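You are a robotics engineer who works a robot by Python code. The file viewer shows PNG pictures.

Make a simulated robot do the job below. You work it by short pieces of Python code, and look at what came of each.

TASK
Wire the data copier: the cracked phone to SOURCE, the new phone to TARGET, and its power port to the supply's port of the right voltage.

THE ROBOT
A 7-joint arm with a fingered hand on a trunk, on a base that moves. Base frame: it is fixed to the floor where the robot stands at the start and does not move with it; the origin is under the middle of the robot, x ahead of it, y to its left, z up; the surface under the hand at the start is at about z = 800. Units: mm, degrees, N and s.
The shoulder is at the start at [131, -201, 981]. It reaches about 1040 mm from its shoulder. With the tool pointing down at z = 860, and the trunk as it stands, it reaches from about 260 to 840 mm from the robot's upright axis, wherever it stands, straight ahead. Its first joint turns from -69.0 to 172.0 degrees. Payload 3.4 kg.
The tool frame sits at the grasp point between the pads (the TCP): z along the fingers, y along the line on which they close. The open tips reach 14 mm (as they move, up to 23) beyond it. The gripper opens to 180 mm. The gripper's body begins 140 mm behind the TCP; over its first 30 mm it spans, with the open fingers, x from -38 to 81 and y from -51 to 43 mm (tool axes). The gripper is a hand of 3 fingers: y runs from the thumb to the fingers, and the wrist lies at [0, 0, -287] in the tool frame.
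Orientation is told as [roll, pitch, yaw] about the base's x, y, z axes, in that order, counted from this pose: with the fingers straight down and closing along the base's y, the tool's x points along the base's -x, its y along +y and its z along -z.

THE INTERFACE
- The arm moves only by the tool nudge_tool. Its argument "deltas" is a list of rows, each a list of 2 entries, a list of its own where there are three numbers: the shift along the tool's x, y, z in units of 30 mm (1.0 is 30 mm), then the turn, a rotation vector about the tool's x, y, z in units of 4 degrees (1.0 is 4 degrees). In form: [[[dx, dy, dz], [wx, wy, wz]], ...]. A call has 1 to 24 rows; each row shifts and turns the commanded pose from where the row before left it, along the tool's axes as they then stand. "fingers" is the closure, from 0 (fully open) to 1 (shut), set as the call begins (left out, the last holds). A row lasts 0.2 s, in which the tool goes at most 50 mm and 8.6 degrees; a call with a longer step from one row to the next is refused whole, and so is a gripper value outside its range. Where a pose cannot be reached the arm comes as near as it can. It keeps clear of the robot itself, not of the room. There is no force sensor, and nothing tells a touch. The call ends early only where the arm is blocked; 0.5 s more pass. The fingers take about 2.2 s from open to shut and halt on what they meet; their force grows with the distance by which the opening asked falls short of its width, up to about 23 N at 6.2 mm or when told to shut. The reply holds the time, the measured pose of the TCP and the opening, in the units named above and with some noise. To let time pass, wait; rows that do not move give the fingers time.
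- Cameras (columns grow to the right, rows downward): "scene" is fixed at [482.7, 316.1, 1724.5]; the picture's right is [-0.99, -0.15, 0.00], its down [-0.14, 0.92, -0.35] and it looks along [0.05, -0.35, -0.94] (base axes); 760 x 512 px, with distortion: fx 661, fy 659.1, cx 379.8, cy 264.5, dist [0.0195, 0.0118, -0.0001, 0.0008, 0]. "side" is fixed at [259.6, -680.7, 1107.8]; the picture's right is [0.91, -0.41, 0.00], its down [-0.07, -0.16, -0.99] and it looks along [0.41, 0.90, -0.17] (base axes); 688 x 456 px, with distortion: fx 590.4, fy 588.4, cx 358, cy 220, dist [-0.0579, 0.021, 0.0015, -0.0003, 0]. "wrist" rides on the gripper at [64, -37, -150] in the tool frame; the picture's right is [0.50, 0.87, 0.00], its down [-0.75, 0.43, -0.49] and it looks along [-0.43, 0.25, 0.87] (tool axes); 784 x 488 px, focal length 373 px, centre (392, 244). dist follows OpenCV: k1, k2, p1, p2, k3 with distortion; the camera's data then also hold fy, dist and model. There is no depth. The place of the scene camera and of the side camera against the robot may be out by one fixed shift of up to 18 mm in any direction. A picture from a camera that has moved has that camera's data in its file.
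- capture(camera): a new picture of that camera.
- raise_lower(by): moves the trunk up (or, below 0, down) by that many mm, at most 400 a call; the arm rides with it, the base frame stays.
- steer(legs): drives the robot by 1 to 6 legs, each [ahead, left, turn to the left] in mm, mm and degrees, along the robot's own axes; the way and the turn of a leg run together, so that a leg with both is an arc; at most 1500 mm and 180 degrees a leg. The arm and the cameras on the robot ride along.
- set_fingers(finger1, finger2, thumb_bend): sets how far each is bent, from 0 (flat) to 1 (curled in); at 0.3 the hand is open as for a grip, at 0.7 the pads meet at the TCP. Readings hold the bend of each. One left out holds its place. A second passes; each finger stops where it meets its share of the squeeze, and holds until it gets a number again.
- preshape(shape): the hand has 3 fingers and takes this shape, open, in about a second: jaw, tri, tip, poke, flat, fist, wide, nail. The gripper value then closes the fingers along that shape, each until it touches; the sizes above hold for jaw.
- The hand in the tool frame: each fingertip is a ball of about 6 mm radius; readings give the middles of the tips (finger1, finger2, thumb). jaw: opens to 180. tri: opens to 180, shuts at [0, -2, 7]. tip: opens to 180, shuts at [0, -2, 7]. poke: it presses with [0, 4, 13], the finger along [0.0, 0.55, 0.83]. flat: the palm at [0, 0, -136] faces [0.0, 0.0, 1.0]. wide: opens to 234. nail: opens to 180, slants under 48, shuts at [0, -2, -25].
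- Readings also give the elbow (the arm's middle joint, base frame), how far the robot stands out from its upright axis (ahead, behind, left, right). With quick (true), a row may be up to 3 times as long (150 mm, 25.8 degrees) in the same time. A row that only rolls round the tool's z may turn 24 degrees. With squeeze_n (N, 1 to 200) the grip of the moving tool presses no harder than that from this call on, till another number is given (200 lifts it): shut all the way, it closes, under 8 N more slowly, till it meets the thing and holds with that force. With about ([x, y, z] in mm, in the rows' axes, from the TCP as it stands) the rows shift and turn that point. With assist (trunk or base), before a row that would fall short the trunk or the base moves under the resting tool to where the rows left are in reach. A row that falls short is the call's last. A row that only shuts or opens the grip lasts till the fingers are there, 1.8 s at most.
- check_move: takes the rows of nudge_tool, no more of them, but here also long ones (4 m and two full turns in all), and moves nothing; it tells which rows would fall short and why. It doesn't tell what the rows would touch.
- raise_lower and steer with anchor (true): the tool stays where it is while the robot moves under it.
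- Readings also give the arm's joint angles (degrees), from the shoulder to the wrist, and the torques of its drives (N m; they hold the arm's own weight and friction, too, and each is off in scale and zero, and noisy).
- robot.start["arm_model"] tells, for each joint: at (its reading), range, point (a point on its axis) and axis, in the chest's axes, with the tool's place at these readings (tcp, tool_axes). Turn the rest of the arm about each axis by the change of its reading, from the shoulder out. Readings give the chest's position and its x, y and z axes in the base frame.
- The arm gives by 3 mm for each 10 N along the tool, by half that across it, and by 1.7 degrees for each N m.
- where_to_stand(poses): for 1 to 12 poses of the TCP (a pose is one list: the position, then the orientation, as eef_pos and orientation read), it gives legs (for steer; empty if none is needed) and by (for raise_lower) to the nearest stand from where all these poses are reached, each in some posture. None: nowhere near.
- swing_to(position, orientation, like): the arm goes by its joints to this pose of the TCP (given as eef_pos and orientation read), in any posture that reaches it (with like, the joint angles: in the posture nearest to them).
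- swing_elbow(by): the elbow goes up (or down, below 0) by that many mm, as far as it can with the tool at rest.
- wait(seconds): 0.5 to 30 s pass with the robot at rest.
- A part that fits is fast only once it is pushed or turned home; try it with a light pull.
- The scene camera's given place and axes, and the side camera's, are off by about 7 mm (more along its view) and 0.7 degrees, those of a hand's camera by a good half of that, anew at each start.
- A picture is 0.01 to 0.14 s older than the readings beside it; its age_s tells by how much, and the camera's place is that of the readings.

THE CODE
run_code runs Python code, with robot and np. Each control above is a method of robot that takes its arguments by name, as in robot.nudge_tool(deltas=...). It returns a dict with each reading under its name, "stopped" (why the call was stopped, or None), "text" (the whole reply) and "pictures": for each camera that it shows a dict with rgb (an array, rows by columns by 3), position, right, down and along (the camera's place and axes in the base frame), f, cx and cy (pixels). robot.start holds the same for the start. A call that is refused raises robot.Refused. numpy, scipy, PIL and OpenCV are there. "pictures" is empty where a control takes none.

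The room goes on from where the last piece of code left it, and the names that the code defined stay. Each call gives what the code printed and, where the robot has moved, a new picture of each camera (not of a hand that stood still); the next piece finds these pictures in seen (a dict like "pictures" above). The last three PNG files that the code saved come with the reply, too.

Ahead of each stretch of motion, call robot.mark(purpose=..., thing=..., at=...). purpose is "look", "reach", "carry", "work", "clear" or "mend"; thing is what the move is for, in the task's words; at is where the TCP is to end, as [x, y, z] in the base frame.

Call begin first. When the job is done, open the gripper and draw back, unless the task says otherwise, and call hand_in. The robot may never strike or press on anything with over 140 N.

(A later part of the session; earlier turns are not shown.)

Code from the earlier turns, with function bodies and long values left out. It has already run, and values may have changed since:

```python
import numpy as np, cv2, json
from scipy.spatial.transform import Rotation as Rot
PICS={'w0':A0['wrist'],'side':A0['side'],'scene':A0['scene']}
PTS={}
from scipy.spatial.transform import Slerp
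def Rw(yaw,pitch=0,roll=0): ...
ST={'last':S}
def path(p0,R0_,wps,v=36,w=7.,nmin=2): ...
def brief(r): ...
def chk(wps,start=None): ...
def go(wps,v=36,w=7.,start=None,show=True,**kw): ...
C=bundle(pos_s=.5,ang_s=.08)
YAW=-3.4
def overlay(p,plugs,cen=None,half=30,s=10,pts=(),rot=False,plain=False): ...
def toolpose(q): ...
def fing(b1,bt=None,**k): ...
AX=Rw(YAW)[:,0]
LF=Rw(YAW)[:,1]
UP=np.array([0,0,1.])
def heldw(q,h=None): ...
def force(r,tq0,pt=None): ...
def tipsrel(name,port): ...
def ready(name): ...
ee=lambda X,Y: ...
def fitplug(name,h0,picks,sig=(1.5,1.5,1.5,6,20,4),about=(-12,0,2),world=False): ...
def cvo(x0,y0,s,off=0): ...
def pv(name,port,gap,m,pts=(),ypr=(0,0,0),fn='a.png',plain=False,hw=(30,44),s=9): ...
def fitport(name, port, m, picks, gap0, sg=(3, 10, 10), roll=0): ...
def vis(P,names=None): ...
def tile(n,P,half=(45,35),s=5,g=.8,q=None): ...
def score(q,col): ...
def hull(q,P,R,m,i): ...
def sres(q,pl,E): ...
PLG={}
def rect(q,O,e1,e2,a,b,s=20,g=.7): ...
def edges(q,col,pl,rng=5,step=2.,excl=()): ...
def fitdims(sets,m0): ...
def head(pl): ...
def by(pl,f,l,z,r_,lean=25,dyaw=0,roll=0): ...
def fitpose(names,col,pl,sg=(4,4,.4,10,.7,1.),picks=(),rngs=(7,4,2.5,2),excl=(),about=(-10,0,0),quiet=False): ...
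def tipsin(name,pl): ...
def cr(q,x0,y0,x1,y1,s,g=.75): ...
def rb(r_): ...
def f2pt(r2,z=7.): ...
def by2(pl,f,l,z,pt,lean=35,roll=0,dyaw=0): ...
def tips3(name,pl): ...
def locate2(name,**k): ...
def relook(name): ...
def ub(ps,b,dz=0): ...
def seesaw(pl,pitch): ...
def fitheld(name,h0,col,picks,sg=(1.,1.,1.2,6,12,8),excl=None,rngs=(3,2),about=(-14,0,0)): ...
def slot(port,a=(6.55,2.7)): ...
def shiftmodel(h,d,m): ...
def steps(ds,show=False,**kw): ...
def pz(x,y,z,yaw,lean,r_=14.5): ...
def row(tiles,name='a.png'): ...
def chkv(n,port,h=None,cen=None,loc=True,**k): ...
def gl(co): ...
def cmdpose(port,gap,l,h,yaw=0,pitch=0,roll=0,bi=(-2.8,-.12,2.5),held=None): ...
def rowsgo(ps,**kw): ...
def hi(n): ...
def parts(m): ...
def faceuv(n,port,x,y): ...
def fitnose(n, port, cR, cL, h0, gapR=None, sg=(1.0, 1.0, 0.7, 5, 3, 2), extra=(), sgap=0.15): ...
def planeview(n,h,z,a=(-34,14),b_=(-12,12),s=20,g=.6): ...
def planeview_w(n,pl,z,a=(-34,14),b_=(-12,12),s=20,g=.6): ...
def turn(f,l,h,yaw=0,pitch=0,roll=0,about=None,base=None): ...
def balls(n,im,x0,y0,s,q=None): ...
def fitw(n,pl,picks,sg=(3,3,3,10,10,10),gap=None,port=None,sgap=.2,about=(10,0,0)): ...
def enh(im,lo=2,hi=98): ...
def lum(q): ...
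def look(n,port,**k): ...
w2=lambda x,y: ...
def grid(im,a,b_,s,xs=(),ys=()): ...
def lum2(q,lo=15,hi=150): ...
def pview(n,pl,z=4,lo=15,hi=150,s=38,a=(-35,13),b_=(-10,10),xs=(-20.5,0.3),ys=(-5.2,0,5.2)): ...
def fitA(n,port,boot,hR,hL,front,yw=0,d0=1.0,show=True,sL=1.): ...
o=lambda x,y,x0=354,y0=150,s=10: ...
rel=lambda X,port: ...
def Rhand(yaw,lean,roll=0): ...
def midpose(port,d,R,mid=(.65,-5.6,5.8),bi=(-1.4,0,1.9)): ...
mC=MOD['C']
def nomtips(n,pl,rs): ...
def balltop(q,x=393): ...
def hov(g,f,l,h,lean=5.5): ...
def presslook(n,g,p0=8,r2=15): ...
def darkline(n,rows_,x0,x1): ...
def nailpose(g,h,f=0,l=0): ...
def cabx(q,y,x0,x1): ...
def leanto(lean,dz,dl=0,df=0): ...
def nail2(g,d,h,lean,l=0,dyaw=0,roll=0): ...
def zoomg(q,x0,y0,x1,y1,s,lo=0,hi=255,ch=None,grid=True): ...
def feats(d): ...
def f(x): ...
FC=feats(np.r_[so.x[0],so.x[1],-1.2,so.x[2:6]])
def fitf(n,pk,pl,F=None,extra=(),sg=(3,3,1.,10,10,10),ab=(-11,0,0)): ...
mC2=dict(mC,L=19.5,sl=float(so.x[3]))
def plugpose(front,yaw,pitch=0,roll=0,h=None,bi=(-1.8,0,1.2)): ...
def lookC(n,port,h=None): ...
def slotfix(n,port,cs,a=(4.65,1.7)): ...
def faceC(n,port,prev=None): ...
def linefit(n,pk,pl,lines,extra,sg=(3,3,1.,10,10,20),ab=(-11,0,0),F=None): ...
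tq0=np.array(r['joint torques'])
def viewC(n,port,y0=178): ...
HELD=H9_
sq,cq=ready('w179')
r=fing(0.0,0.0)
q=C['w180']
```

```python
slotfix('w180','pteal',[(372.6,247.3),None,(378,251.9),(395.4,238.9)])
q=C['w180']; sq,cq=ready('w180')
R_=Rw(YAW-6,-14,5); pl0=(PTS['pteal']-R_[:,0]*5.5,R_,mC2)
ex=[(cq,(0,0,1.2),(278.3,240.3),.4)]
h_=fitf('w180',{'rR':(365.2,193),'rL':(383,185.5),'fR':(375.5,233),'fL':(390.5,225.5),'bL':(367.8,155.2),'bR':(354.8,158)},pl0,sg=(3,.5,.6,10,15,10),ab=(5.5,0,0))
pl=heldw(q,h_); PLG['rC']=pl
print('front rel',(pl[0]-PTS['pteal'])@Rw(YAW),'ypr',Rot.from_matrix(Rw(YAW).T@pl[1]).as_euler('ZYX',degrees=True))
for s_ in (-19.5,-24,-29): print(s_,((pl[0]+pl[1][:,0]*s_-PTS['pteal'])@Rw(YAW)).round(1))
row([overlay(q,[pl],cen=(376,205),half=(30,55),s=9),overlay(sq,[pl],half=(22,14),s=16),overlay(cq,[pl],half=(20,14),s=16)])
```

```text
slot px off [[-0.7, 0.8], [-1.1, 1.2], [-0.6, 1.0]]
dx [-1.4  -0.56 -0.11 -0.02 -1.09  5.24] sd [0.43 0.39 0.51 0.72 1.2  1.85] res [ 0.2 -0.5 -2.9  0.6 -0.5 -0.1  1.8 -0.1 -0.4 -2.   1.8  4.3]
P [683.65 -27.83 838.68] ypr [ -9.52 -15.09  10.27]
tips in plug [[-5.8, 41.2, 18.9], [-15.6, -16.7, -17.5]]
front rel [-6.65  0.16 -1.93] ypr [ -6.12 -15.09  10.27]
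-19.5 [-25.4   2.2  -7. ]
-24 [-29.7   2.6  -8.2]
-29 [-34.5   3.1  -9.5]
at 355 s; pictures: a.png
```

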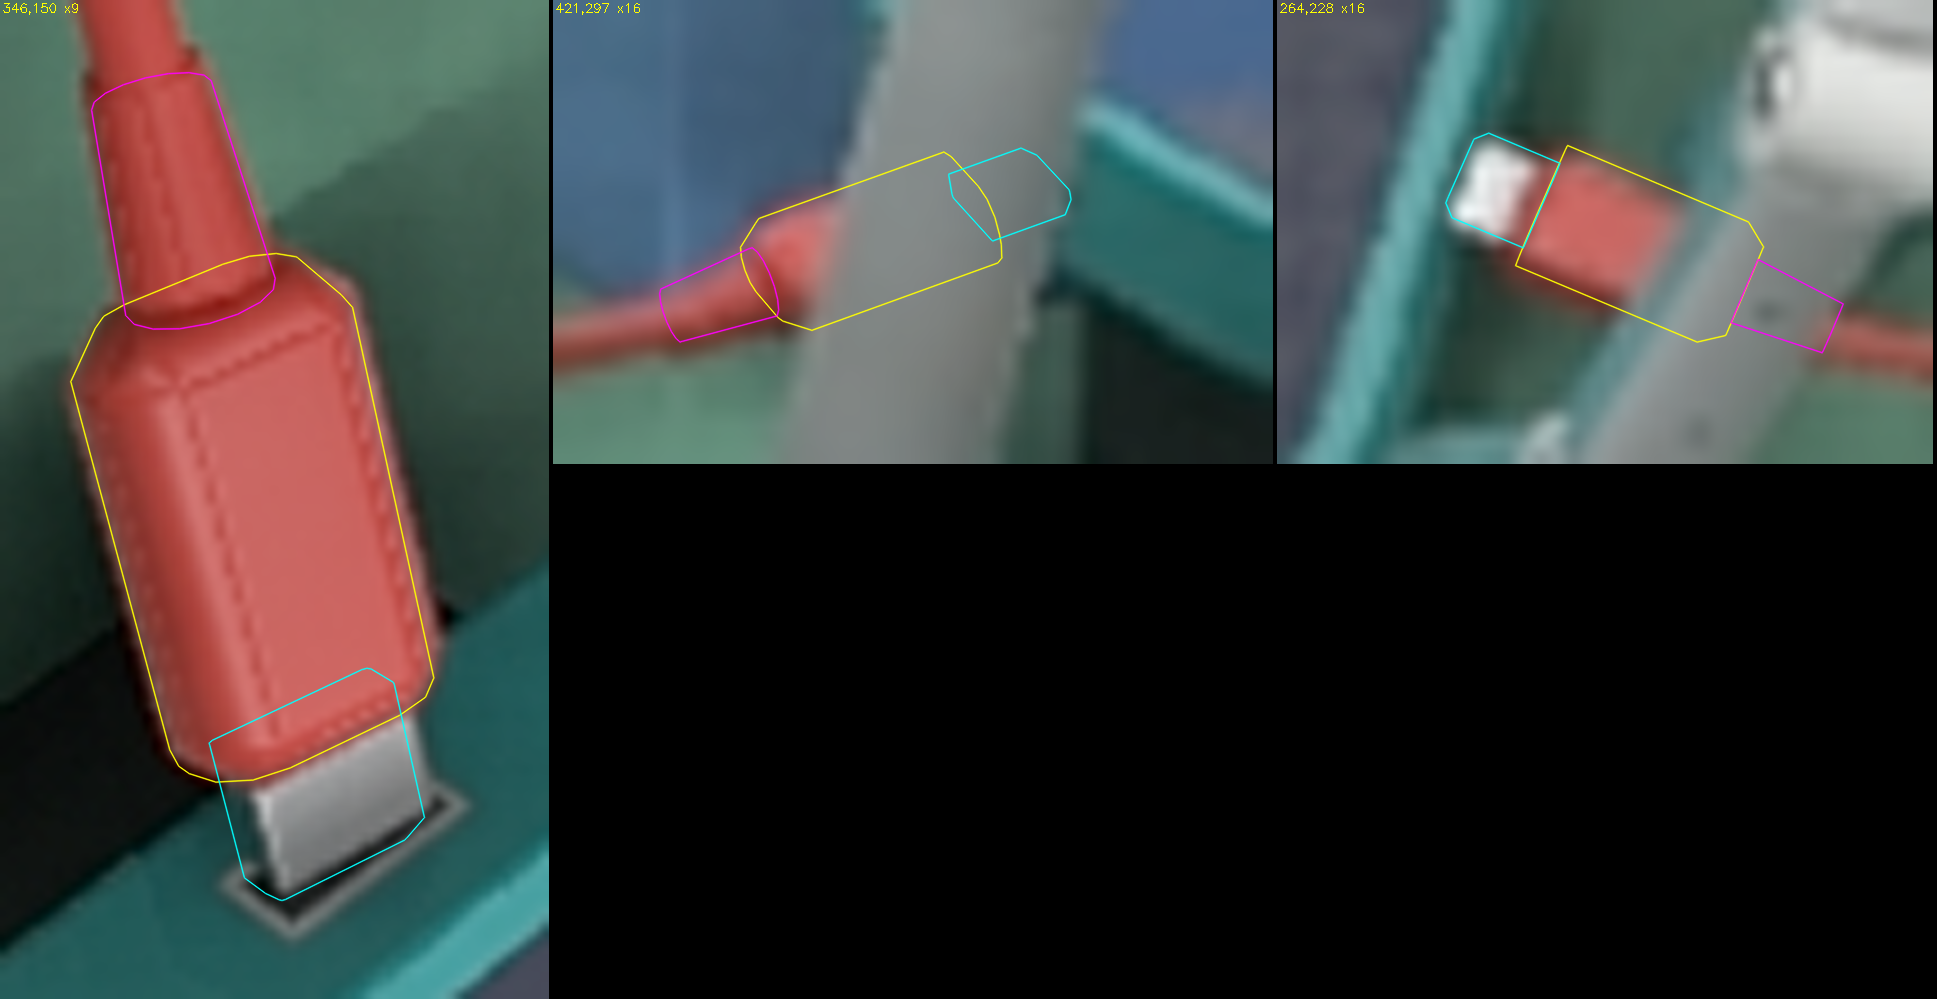

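```python
import linecache
ks=[k for k in linecache.cache if k.startswith('code')]
ks=sorted(ks,key=lambda k:int(''.join(c for c in k if c.isdigit()) or 0))
print(len(ks),ks[-3:])
idx=[i for i,k in enumerate(ks) if 'midpose' in ''.join(linecache.cache[k][2])]
print([ks[i] for i in idx])
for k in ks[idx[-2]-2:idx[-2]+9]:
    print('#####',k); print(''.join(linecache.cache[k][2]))
```

```text
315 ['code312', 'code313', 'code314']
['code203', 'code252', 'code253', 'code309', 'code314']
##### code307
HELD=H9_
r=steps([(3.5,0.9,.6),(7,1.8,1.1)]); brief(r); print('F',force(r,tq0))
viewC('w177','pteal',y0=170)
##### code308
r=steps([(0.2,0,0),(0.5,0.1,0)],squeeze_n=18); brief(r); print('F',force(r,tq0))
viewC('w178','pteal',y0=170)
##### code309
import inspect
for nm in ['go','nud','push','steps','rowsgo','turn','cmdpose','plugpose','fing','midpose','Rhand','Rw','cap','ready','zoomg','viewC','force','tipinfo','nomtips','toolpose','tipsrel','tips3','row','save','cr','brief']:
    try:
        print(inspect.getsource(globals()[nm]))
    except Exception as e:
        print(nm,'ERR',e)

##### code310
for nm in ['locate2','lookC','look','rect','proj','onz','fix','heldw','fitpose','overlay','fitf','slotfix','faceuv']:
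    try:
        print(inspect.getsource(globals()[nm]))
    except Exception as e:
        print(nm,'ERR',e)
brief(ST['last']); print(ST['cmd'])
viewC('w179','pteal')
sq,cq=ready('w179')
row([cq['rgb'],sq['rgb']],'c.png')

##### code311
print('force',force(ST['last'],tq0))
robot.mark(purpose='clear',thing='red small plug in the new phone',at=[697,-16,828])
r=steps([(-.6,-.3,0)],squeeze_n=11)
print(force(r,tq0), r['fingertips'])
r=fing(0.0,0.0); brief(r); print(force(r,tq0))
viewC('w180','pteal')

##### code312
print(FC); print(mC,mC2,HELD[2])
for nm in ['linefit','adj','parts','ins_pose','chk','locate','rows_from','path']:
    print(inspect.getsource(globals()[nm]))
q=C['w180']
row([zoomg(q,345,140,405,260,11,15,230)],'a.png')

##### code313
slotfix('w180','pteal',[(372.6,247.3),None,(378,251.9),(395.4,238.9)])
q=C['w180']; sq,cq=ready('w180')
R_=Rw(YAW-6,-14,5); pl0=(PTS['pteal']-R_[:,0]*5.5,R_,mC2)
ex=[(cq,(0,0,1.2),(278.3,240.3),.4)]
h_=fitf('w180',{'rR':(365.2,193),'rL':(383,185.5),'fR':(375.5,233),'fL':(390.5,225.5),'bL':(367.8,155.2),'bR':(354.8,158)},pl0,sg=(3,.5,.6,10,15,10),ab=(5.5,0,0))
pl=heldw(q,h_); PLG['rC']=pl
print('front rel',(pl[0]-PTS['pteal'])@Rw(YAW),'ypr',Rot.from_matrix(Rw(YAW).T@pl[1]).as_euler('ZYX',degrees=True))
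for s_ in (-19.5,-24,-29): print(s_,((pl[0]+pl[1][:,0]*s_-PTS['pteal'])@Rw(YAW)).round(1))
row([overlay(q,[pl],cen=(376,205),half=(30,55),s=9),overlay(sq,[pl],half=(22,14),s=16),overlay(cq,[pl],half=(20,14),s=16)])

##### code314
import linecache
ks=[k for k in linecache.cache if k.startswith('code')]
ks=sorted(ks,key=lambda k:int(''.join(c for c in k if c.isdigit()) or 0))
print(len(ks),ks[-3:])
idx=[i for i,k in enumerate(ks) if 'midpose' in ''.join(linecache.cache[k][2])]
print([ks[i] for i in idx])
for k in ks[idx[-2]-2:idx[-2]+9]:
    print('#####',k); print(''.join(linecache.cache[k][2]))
at 355 s; pictures: none, as the robot has not moved
```

```python
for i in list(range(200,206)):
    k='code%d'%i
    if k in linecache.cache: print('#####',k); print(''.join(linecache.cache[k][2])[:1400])
print({k:(v['tips'].round(1).tolist()) for k,v in PICS.items() if k in ('w108','w109','w110','w111','w112','w113','w114')})
print(Rot.from_matrix(Rw(YAW).T@ST['cmd'][1]@np.diag([-1.,1,-1])).as_euler('ZYX',degrees=True))
```

```text
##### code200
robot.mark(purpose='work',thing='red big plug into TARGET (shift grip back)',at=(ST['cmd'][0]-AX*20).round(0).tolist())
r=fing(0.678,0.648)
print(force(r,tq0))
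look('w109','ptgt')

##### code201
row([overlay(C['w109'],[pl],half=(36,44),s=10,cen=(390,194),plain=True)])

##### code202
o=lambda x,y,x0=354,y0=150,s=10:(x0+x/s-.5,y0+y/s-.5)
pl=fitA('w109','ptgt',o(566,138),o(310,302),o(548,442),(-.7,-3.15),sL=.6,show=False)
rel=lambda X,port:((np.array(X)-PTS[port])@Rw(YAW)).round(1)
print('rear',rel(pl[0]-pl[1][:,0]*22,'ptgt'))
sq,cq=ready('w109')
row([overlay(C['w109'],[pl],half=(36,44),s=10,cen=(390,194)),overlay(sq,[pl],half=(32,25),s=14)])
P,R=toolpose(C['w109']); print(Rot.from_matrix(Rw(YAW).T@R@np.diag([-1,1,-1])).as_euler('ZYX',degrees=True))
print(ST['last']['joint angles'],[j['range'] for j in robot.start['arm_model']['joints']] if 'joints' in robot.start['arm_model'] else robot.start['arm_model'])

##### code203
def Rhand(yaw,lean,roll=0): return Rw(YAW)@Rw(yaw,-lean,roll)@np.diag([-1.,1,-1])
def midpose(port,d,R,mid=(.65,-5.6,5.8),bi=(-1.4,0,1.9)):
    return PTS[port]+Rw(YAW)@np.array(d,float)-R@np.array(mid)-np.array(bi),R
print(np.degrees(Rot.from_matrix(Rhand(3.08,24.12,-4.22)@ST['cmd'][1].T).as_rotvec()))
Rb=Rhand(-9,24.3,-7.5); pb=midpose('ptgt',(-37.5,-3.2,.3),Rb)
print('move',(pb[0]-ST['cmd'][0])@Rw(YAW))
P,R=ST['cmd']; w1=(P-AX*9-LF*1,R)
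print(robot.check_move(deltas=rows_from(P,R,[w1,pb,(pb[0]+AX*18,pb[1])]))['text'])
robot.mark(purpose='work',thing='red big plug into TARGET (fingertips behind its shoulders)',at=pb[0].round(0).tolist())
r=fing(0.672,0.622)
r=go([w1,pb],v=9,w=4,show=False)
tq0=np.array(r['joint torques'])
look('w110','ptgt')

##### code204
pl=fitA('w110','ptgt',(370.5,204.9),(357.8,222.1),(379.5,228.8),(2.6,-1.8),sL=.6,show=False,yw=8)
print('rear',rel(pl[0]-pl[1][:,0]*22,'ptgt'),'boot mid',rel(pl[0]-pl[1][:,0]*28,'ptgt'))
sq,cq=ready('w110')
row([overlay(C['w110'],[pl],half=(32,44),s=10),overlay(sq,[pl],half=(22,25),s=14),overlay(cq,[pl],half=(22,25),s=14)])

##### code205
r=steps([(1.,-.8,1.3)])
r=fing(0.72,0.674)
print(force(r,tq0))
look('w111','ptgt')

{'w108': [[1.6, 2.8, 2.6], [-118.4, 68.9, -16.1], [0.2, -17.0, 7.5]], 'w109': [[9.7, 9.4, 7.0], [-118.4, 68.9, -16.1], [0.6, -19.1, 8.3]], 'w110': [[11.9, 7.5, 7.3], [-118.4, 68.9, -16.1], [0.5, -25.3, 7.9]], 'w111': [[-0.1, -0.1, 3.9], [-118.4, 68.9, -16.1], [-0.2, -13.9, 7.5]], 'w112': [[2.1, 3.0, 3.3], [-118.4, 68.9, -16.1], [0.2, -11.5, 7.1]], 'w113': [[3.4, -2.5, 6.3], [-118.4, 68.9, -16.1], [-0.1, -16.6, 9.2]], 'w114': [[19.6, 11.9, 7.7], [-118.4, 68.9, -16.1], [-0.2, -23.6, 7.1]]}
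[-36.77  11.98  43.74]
at 355 s; pictures: none, as the robot has not moved
```

```python
r=robot.capture(camera='wrist'); print({k:v for k,v in r.items() if k not in('pictures','text')}); print(PICS['w180']['tips'])
Rb=Rhand(-12,26,-6)
pb=midpose('pteal',(-32.5,2.6,-8.4),Rb,mid=(-.15,-7,5.7))
hv=(pb[0]+UP*36-AX*4,Rb)
P,R=ST['cmd']; sl=Slerp([0,1],Rot.from_matrix([R,Rb]))
w1=(P+UP*26-LF*10-AX*10,sl(.08).as_matrix()); w2=(hv[0]+UP*6-LF*0,sl(.55).as_matrix())
wps=[w1,w2,hv]
tips=np.array(ST['last']['fingertips'])
for p_,R_ in [(P,R)]+path(P,R,wps,20,7):
    print(((p_+tips@R_.T-PTS['pteal'])@Rw(YAW)).round(0).tolist())
t2=np.array([[11.9,7.5,7.3],[-118.4,68.9,-16.1],[.5,-25.3,7.9]])
for p_,R_ in (hv,pb): print('open',((p_+t2@R_.T-PTS['pteal'])@Rw(YAW)).round(1).tolist())
chk(wps+[pb,(pb[0]+AX*16+UP*8,Rb)],ST['cmd'])
```

```text
{'stopped': None, 'taken': ''}
[[  37.5   22.1  -14.6]
 [-120.    68.9  -16.4]
 [   0.1  -36.   -14.9]]
[[-13.0, 38.0, 19.0], [135.0, -32.0, 19.0], [-16.0, -12.0, -28.0]]
[[-16.0, 36.0, 26.0], [133.0, -34.0, 28.0], [-18.0, -16.0, -20.0]]
[[-21.0, 31.0, 38.0], [129.0, -37.0, 44.0], [-22.0, -22.0, -5.0]]
[[-30.0, 32.0, 46.0], [121.0, -31.0, 60.0], [-29.0, -25.0, 7.0]]
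[[-41.0, 36.0, 50.0], [111.0, -21.0, 74.0], [-38.0, -25.0, 18.0]]
[[-52.0, 39.0, 52.0], [101.0, -9.0, 86.0], [-46.0, -25.0, 27.0]]
[[-61.0, 42.0, 52.0], [93.0, 3.0, 94.0], [-53.0, -24.0, 34.0]]
[[-65.0, 44.0, 49.0], [89.0, 14.0, 98.0], [-54.0, -24.0, 39.0]]
[[-66.0, 44.0, 44.0], [87.0, 25.0, 99.0], [-53.0, -24.0, 42.0]]
[[-67.0, 44.0, 39.0], [86.0, 35.0, 99.0], [-52.0, -23.0, 45.0]]
[[-68.0, 43.0, 33.0], [83.0, 46.0, 97.0], [-52.0, -23.0, 47.0]]
[[-69.0, 42.0, 27.0], [81.0, 54.0, 93.0], [-51.0, -22.0, 47.0]]
[[-69.0, 42.0, 25.0], [80.0, 58.0, 91.0], [-51.0, -21.0, 47.0]]
open [[-41.4, 18.6, 17.6], [79.1, 57.9, 89.9], [-39.4, -15.2, 25.2]]
open [[-37.4, 18.6, -18.4], [83.1, 57.9, 53.9], [-35.4, -15.2, -10.8]]
every row is in reach
fingertips at the last pose, as now bent (base frame): [[643.0, 16.0, 838.0], [794.0, 23.0, 903.0], [658.0, -48.0, 860.0]]
at 355 s; pictures: scene, wrist, side
```

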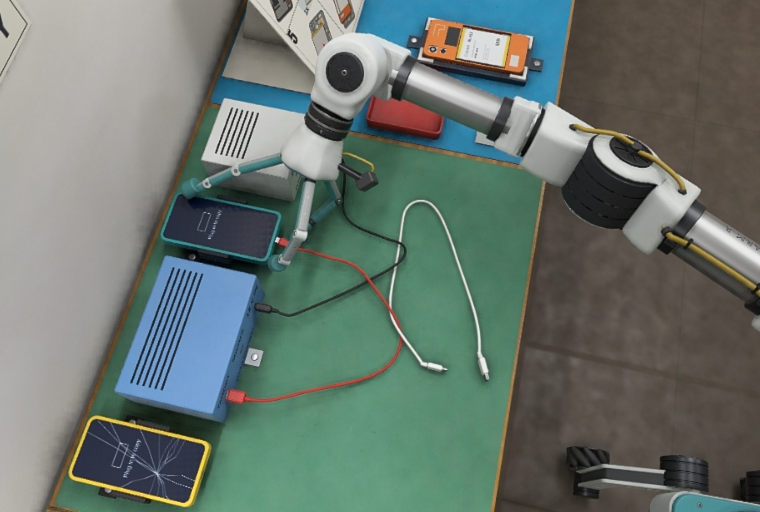

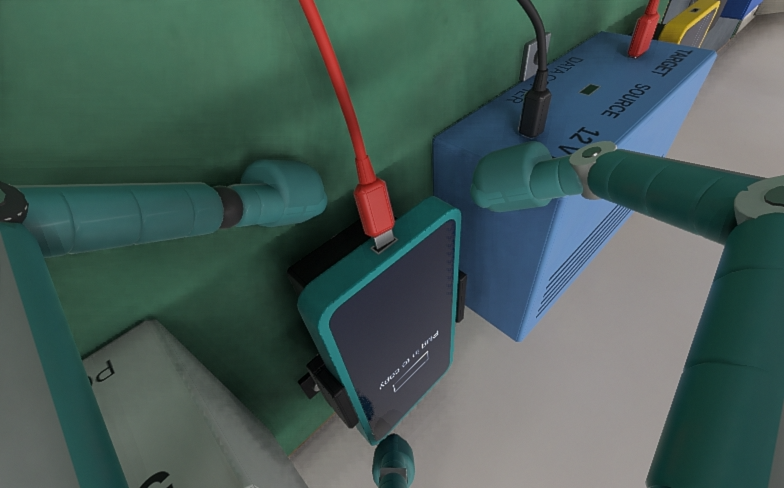

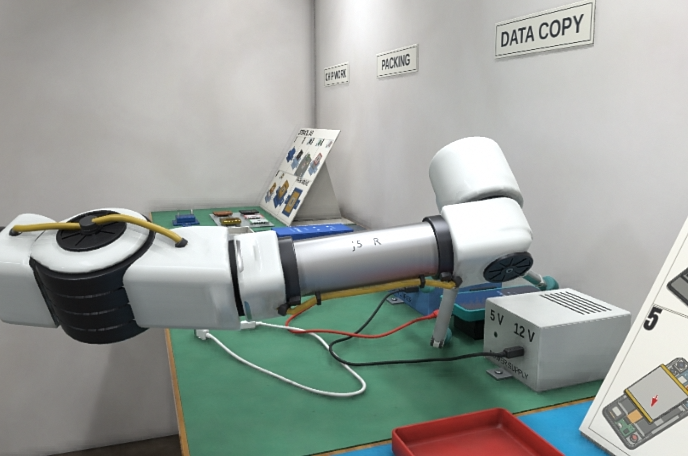

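```python
robot.mark(purpose='reach',thing='red small plug: boot behind its shoulders',at=pb[0].round(0).tolist())
r=go(wps,v=22,w=7.5,show=False); print(r['fingertips'],r['bend'])
r=fing(0.672,0.622); print(r['fingertips'])
locate2('w181'); tipsrel('w181','pteal')
```

```text
rows 12 err [-0.89 -0.97 -0.28] [ 0.2   0.05 -0.11]
[[75.3, 44.4, -1.1], [-120.0, 68.9, -16.4], [1.0, -84.4, -0.2]] [0.34, 0.0, 0.47]
bend [0.48, 0.0, 0.5] tips [[48.7, 27.6, 5.5], [-0.1, -50.5, 7.6]] centres 92.12 tq [25.42, -2.36, 8.86, -1.37, 0.31, -0.12, -0.09] None
[[48.7, 27.6, 5.5], [-120.0, 68.9, -16.4], [-0.1, -50.5, 7.6]]
w181 [('p5', 0.97, [0.2, -0.5]), ('cV', 0.98, [-0.6, -0.5]), ('c12', 0.98, [-0.6, -0.6]), ('cCE', 0.97, [-0.6, -0.5]), ('cER', 0.96, [-0.6, -0.6]), ('cCO', 0.92, [-1.1, 0.0]), ('sV', 0.95, [0.4, -0.5]), ('s12', 0.97, [0.2, -0.5])]
cost 4.5 n 8
w181 tool [652.95 -16.92 871.4 ] minus cmd [-2.24 -1.2   0.72] [ 0.18  0.02 -0.06]
tips rel port [[-71.6, 44.0, 2.1], [-47.5, -40.9, 28.6]]
at 360 s; pictures: scene, wrist, side
```

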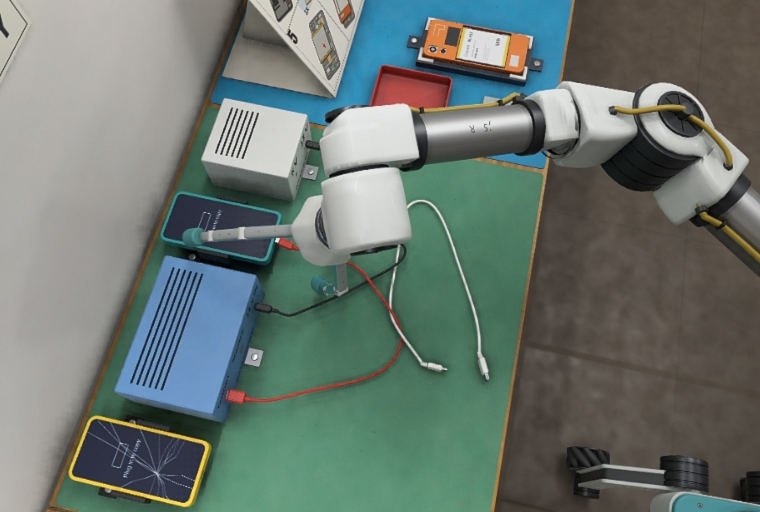

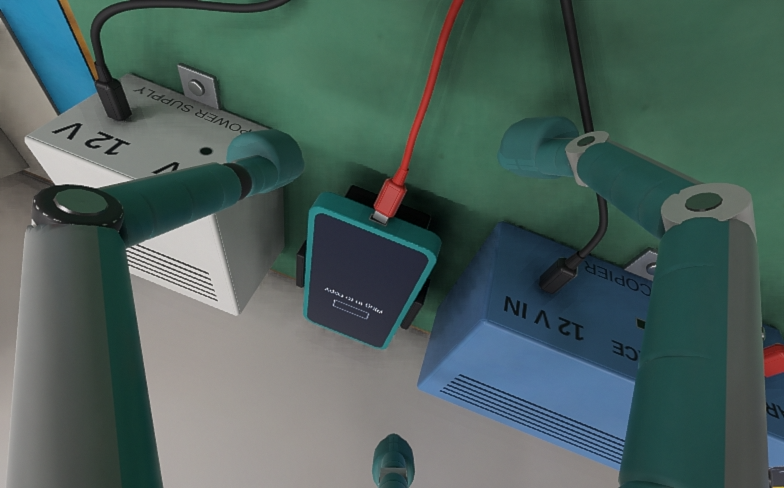

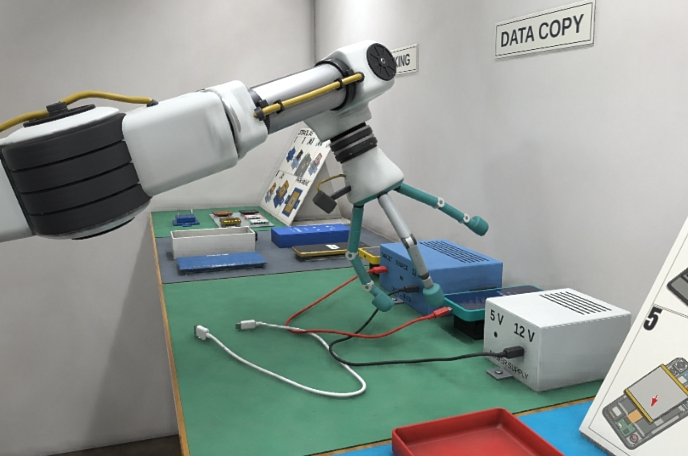

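```python
q=C['w181']; sq,cq=ready('w181')
pl=fitpose([q,sq,cq],'r',PLG['rC'],sg=(1.5,1,1,5,5,5),about=(5,0,0),rngs=(4,3,2))
def plrel(pl,port):
    print('front rel',((pl[0]-PTS[port])@Rw(YAW)).round(1),'ypr',Rot.from_matrix(Rw(YAW).T@pl[1]).as_euler('ZYX',degrees=True).round(1),[(s_,((pl[0]+pl[1][:,0]*s_-PTS[port])@Rw(YAW)).round(1).tolist()) for s_ in (-19.5,-25)])
plrel(pl,'pteal'); pts=slot('pteal',(4.65,1.7))
row([overlay(q,[pl],half=(24,40),s=12,pts=pts),overlay(sq,[pl],half=(20,14),s=17,pts=pts),overlay(cq,[pl],half=(18,14),s=17,pts=pts)])
row([overlay(q,[pl],half=(24,40),s=12,plain=True),overlay(sq,[pl],half=(20,14),s=17,plain=True),overlay(cq,[pl],half=(18,14),s=17,plain=True)],'b.png')
```

```text
dx [-0.08  1.07 -0.16  2.23 -0.46 -0.09] P [683.73 -26.95 838.48] ypr [ -7.26 -15.55  10.18] n [11, 10, 10] rms [0.17, 0.1, 0.33] picks [] sd [0.68 0.38 0.58 1.74 3.78 4.75]
front rel [-6.6  1.  -2.1] ypr [ -3.9 -15.5  10.2] [(-19.5, [-25.4, 2.3, -7.4]), (-25, [-30.7, 2.7, -8.8])]
at 360 s; pictures: a.png, b.png
```

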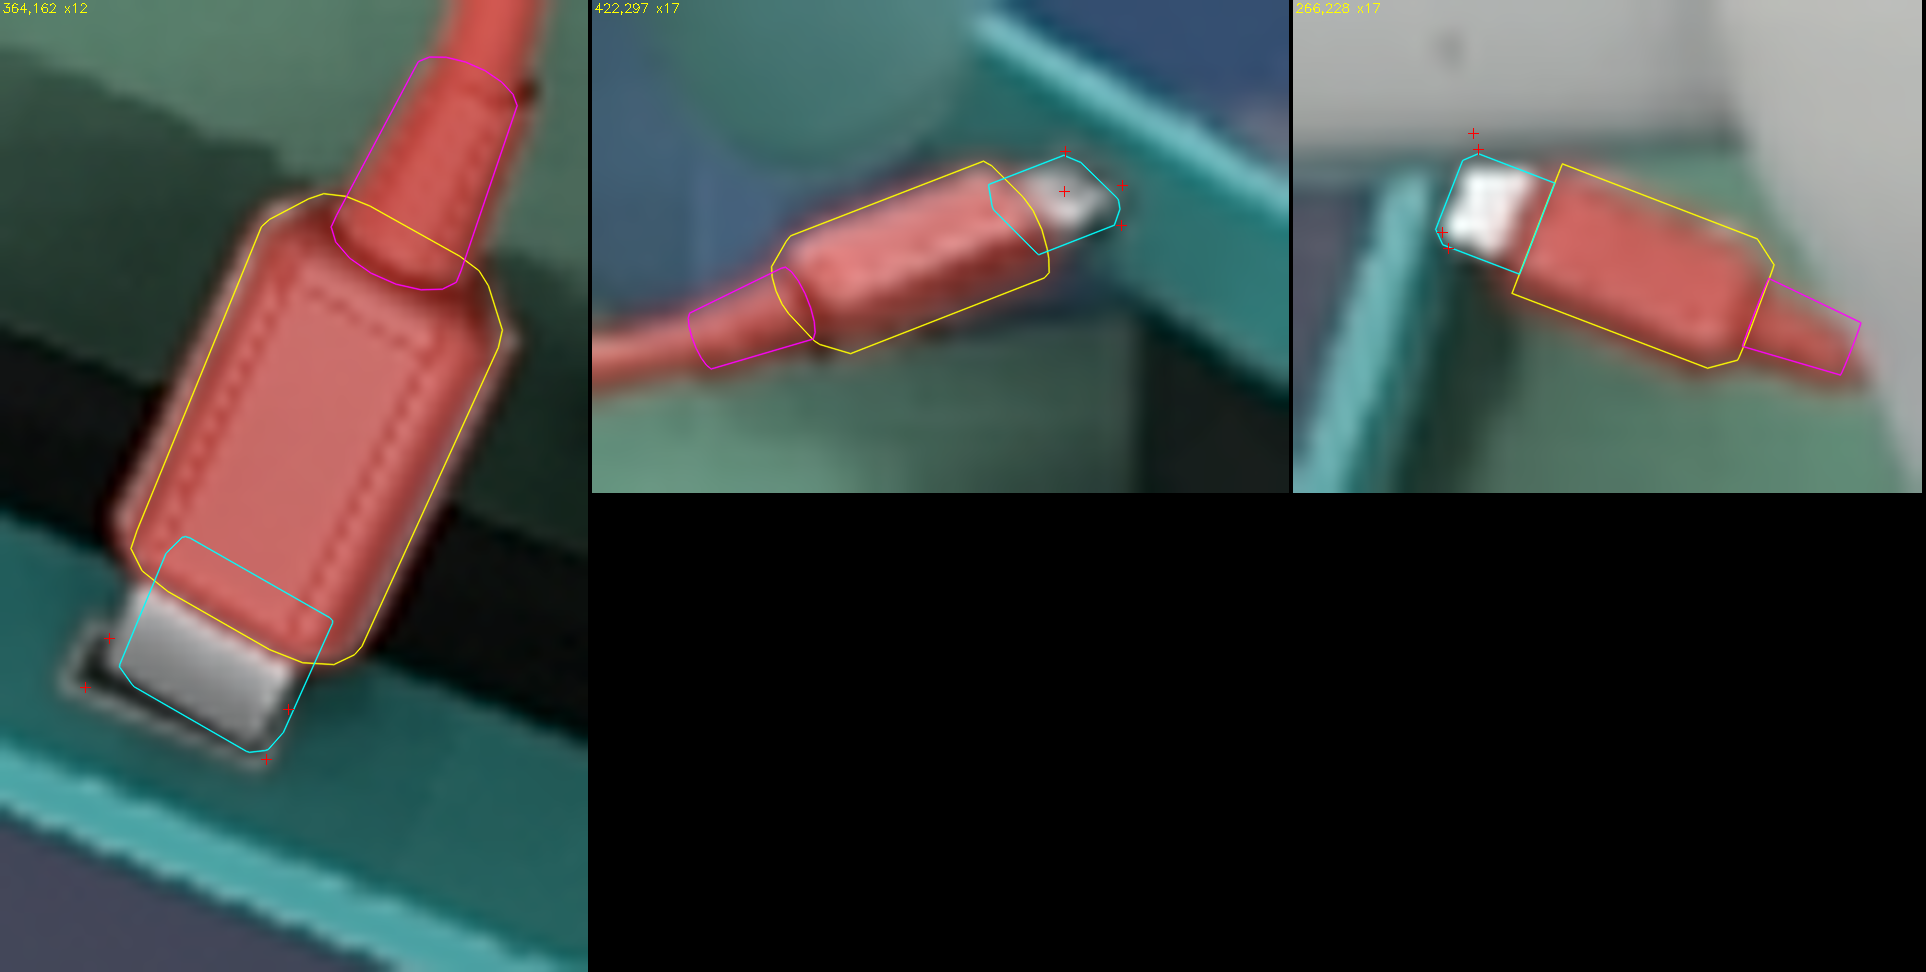

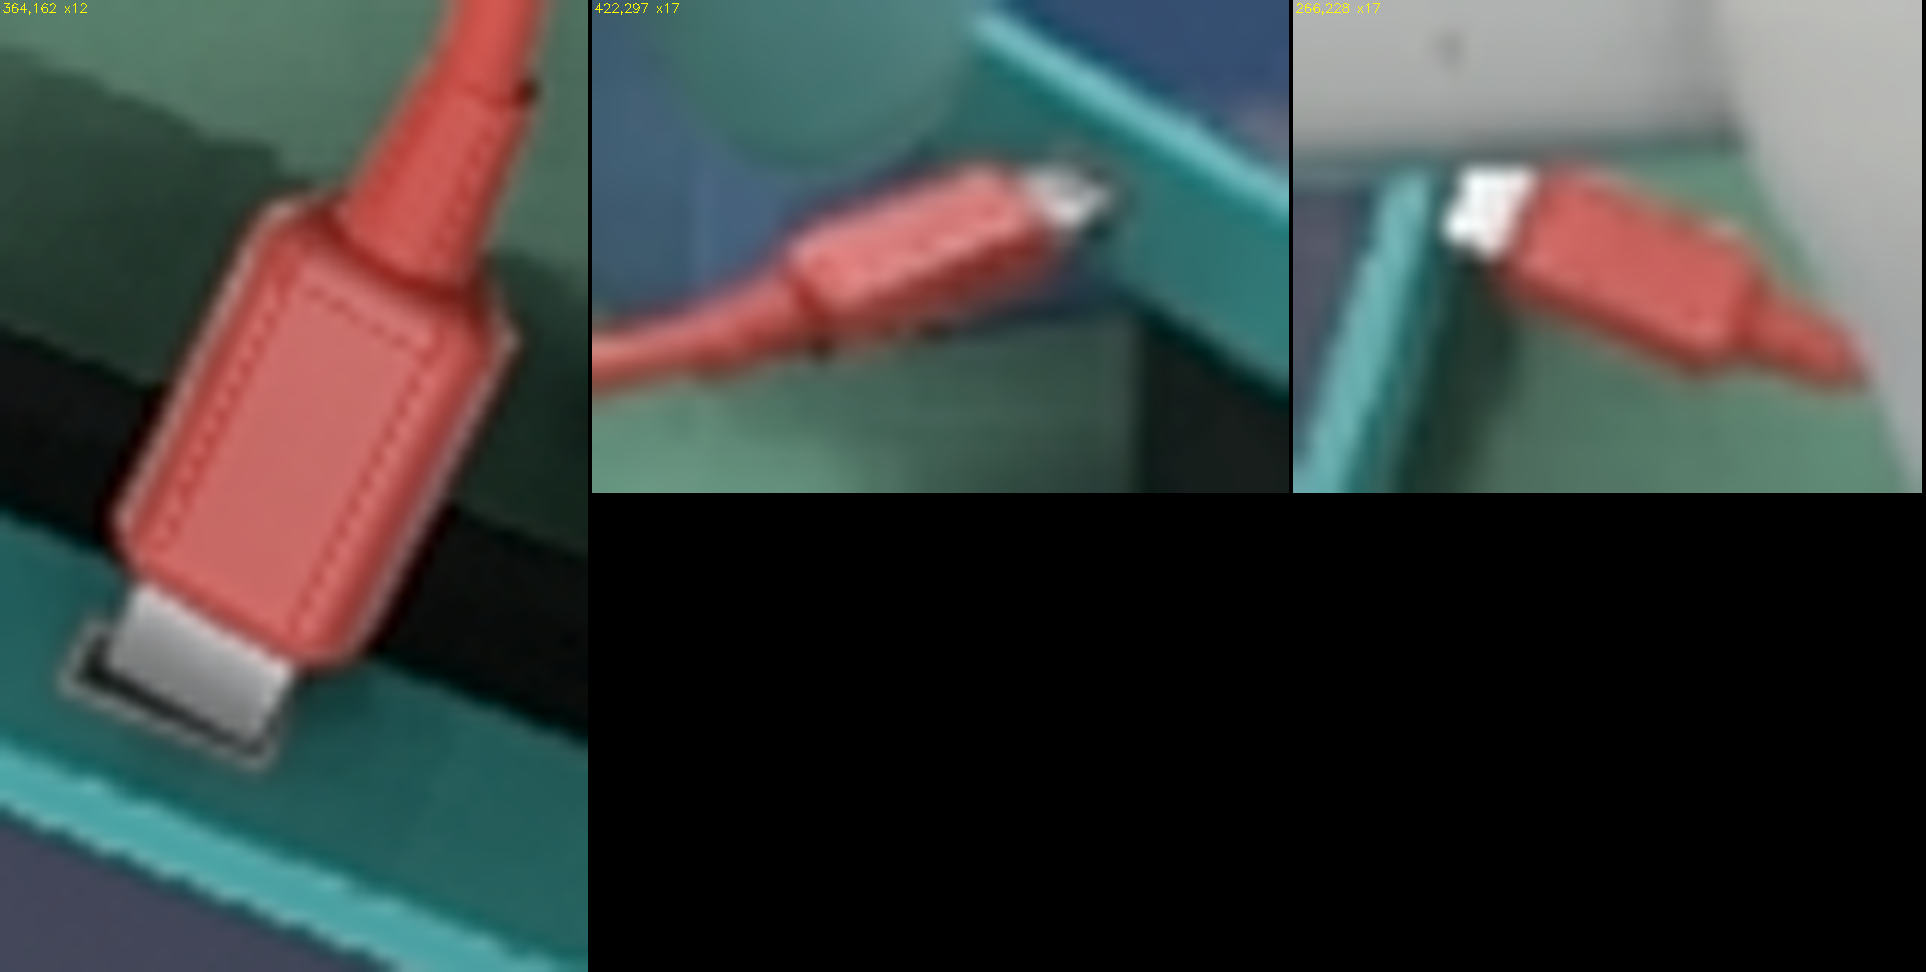

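```python
PLG['rC']=pl
pb=midpose('pteal',(-31.5,3.0,-9.0),Rb,mid=(-.15,-7,5.7),bi=(-2.2,-.9,2.0))
P,R=ST['cmd']
r=rowsgo([(P+(pb[0]-P)*t,Rb) for t in (.05,.15,.3,.5,.72,.9,1.)],squeeze_n=200); print(r['fingertips'],r['bend'])
tq0=np.array(r['joint torques'])
locate2('w182'); T=tipsrel('w182','pteal'); q=C['w182']; sq,cq=ready('w182')
P,R=toolpose(q); M=P+R@[-.15,-7,5.7]; print('pinch mid',((M-PTS['pteal'])@Rw(YAW)).round(1))
pts=[M,*T]
row([overlay(q,[pl],half=(50,50),s=8,pts=pts,cen=(390,235)),overlay(sq,[pl],half=(24,20),s=16,pts=pts,cen=(430,314))])
```

```text
[[11.8, 6.8, 7.7], [-120.0, 68.9, -16.4], [0.4, -23.5, 8.4]] [0.67, 0.0, 0.62]
w182 [('p5', 0.98, [0.2, 0.6]), ('cV', 0.99, [-1.0, 0.8]), ('cDA', 0.96, [-1.2, 1.2]), ('s12', 0.98, [0.3, 0.5]), ('s5V', 0.96, [0.4, 0.5])]
cost 3.2 n 5
w182 tool [659.41 -15.28 834.69] minus cmd [-1.6  -0.56  0.71] [ 0.1   0.06 -0.13]
tips rel port [[-37.1, 18.6, -18.6], [-34.5, -12.9, -11.4]]
pinch mid [-30.9   3.4 -10.3]
at 362 s; pictures: scene, wrist, side, a.png
```

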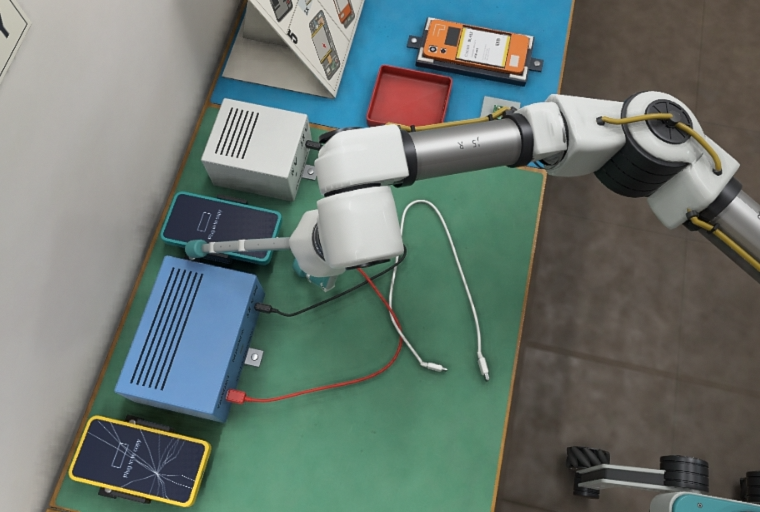

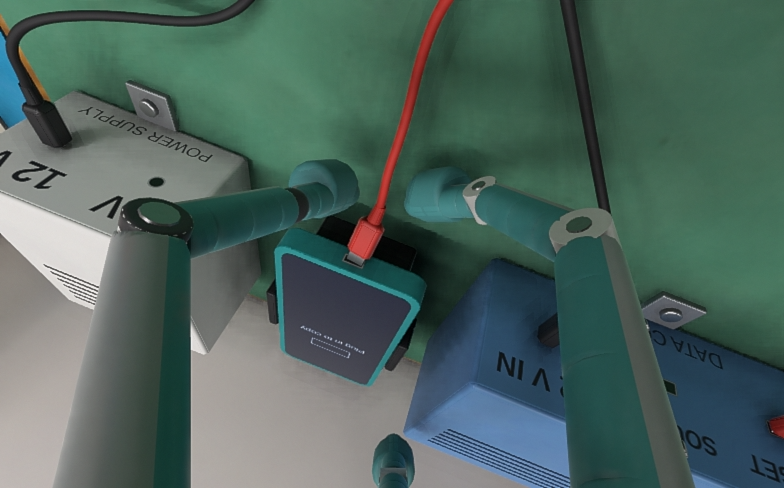

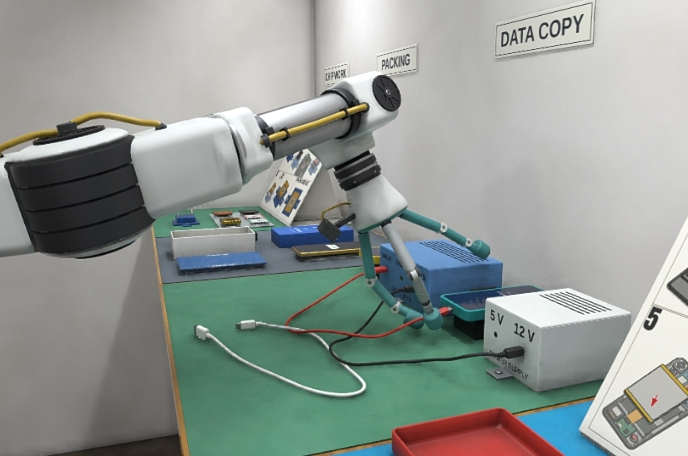

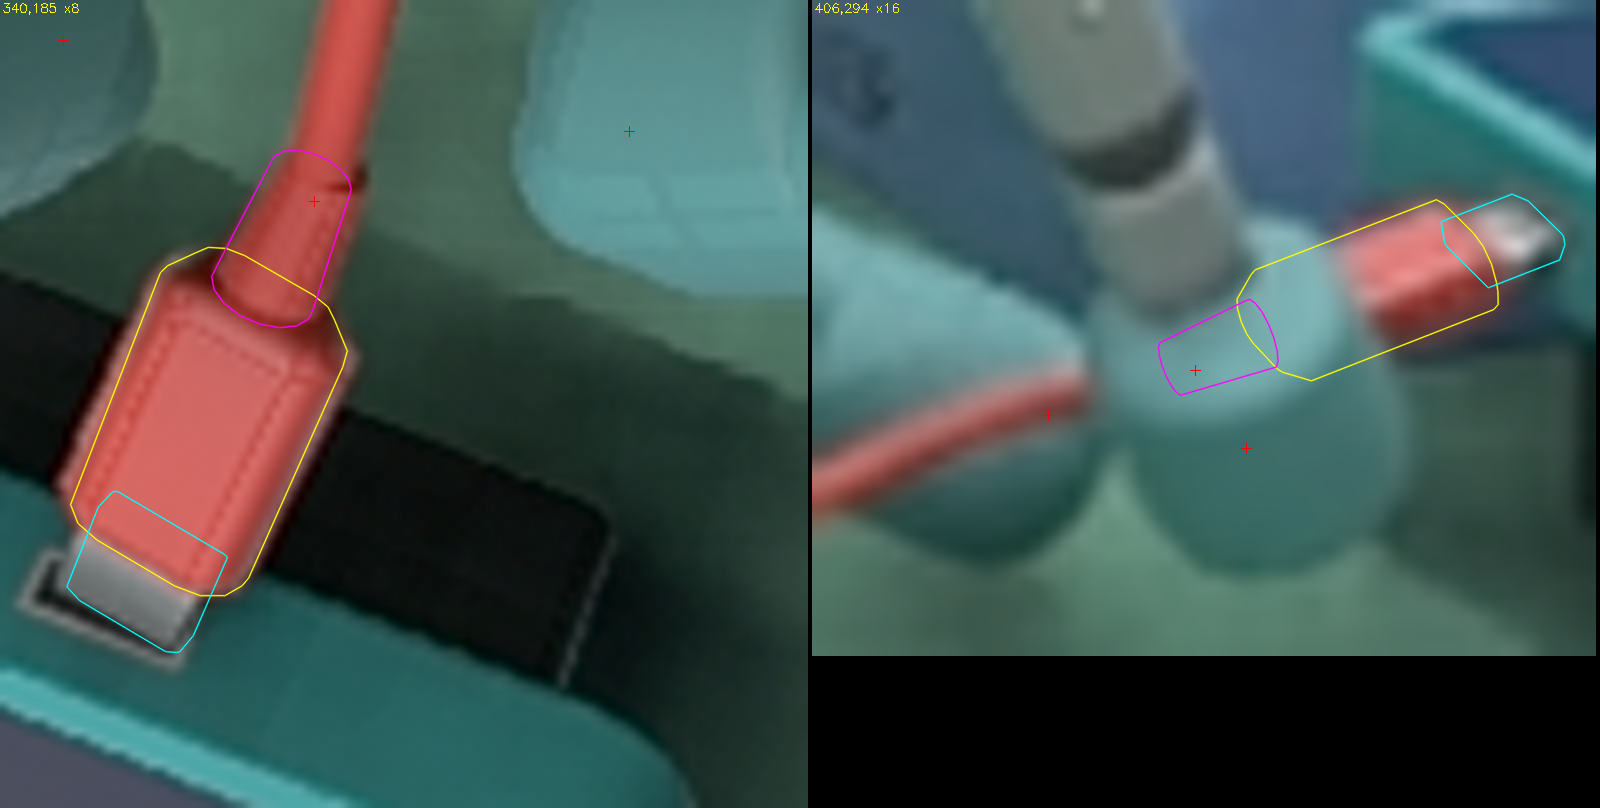

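```python
r=steps([(0.,-.3,3.5)])
locate2('w183'); T=tipsrel('w183','pteal'); q=C['w183']; sq,cq=ready('w183')
P,R=toolpose(q)
for L in ([[3.5,2,7.2],[0,-15.5,7.6]],[[1,.6,7],[0,-13,7.4]]):
    X=P+np.array(L)@R.T; print(((X-PTS['pteal'])@Rw(YAW)).round(1).tolist(),'in plug',((X-pl[0])@pl[1]).round(1).tolist())
pts=[*X,*T]
row([overlay(q,[pl],half=(50,50),s=8,pts=pts,cen=(390,235)),overlay(sq,[pl],half=(24,20),s=16,pts=pts,cen=(430,314))])
```

```text
w183 [('p5', 0.98, [-0.3, -1.2]), ('cV', 0.99, [-0.2, -1.2]), ('cDA', 0.96, [0.4, -1.3]), ('s12', 0.98, [-0.4, -1.1]), ('s5V', 0.88, [-0.2, -1.2])]
cost 2.7 n 5
w183 tool [658.82 -15.71 837.58] minus cmd [-2.16 -0.69  0.1 ] [ 0.11 -0.12 -0.11]
tips rel port [[-37.7, 18.1, -15.7], [-35.1, -13.4, -8.6]]
[[-31.8, 12.0, -11.2], [-33.0, -5.6, -8.4]] in plug [[-27.3, 8.8, -3.4], [-26.6, -8.1, 2.4]]
[[-30.0, 10.2, -9.8], [-32.4, -3.2, -8.5]] in plug [[-25.1, 7.3, -2.3], [-26.2, -5.7, 1.8]]
at 362 s; pictures: scene, wrist, side, a.png
```

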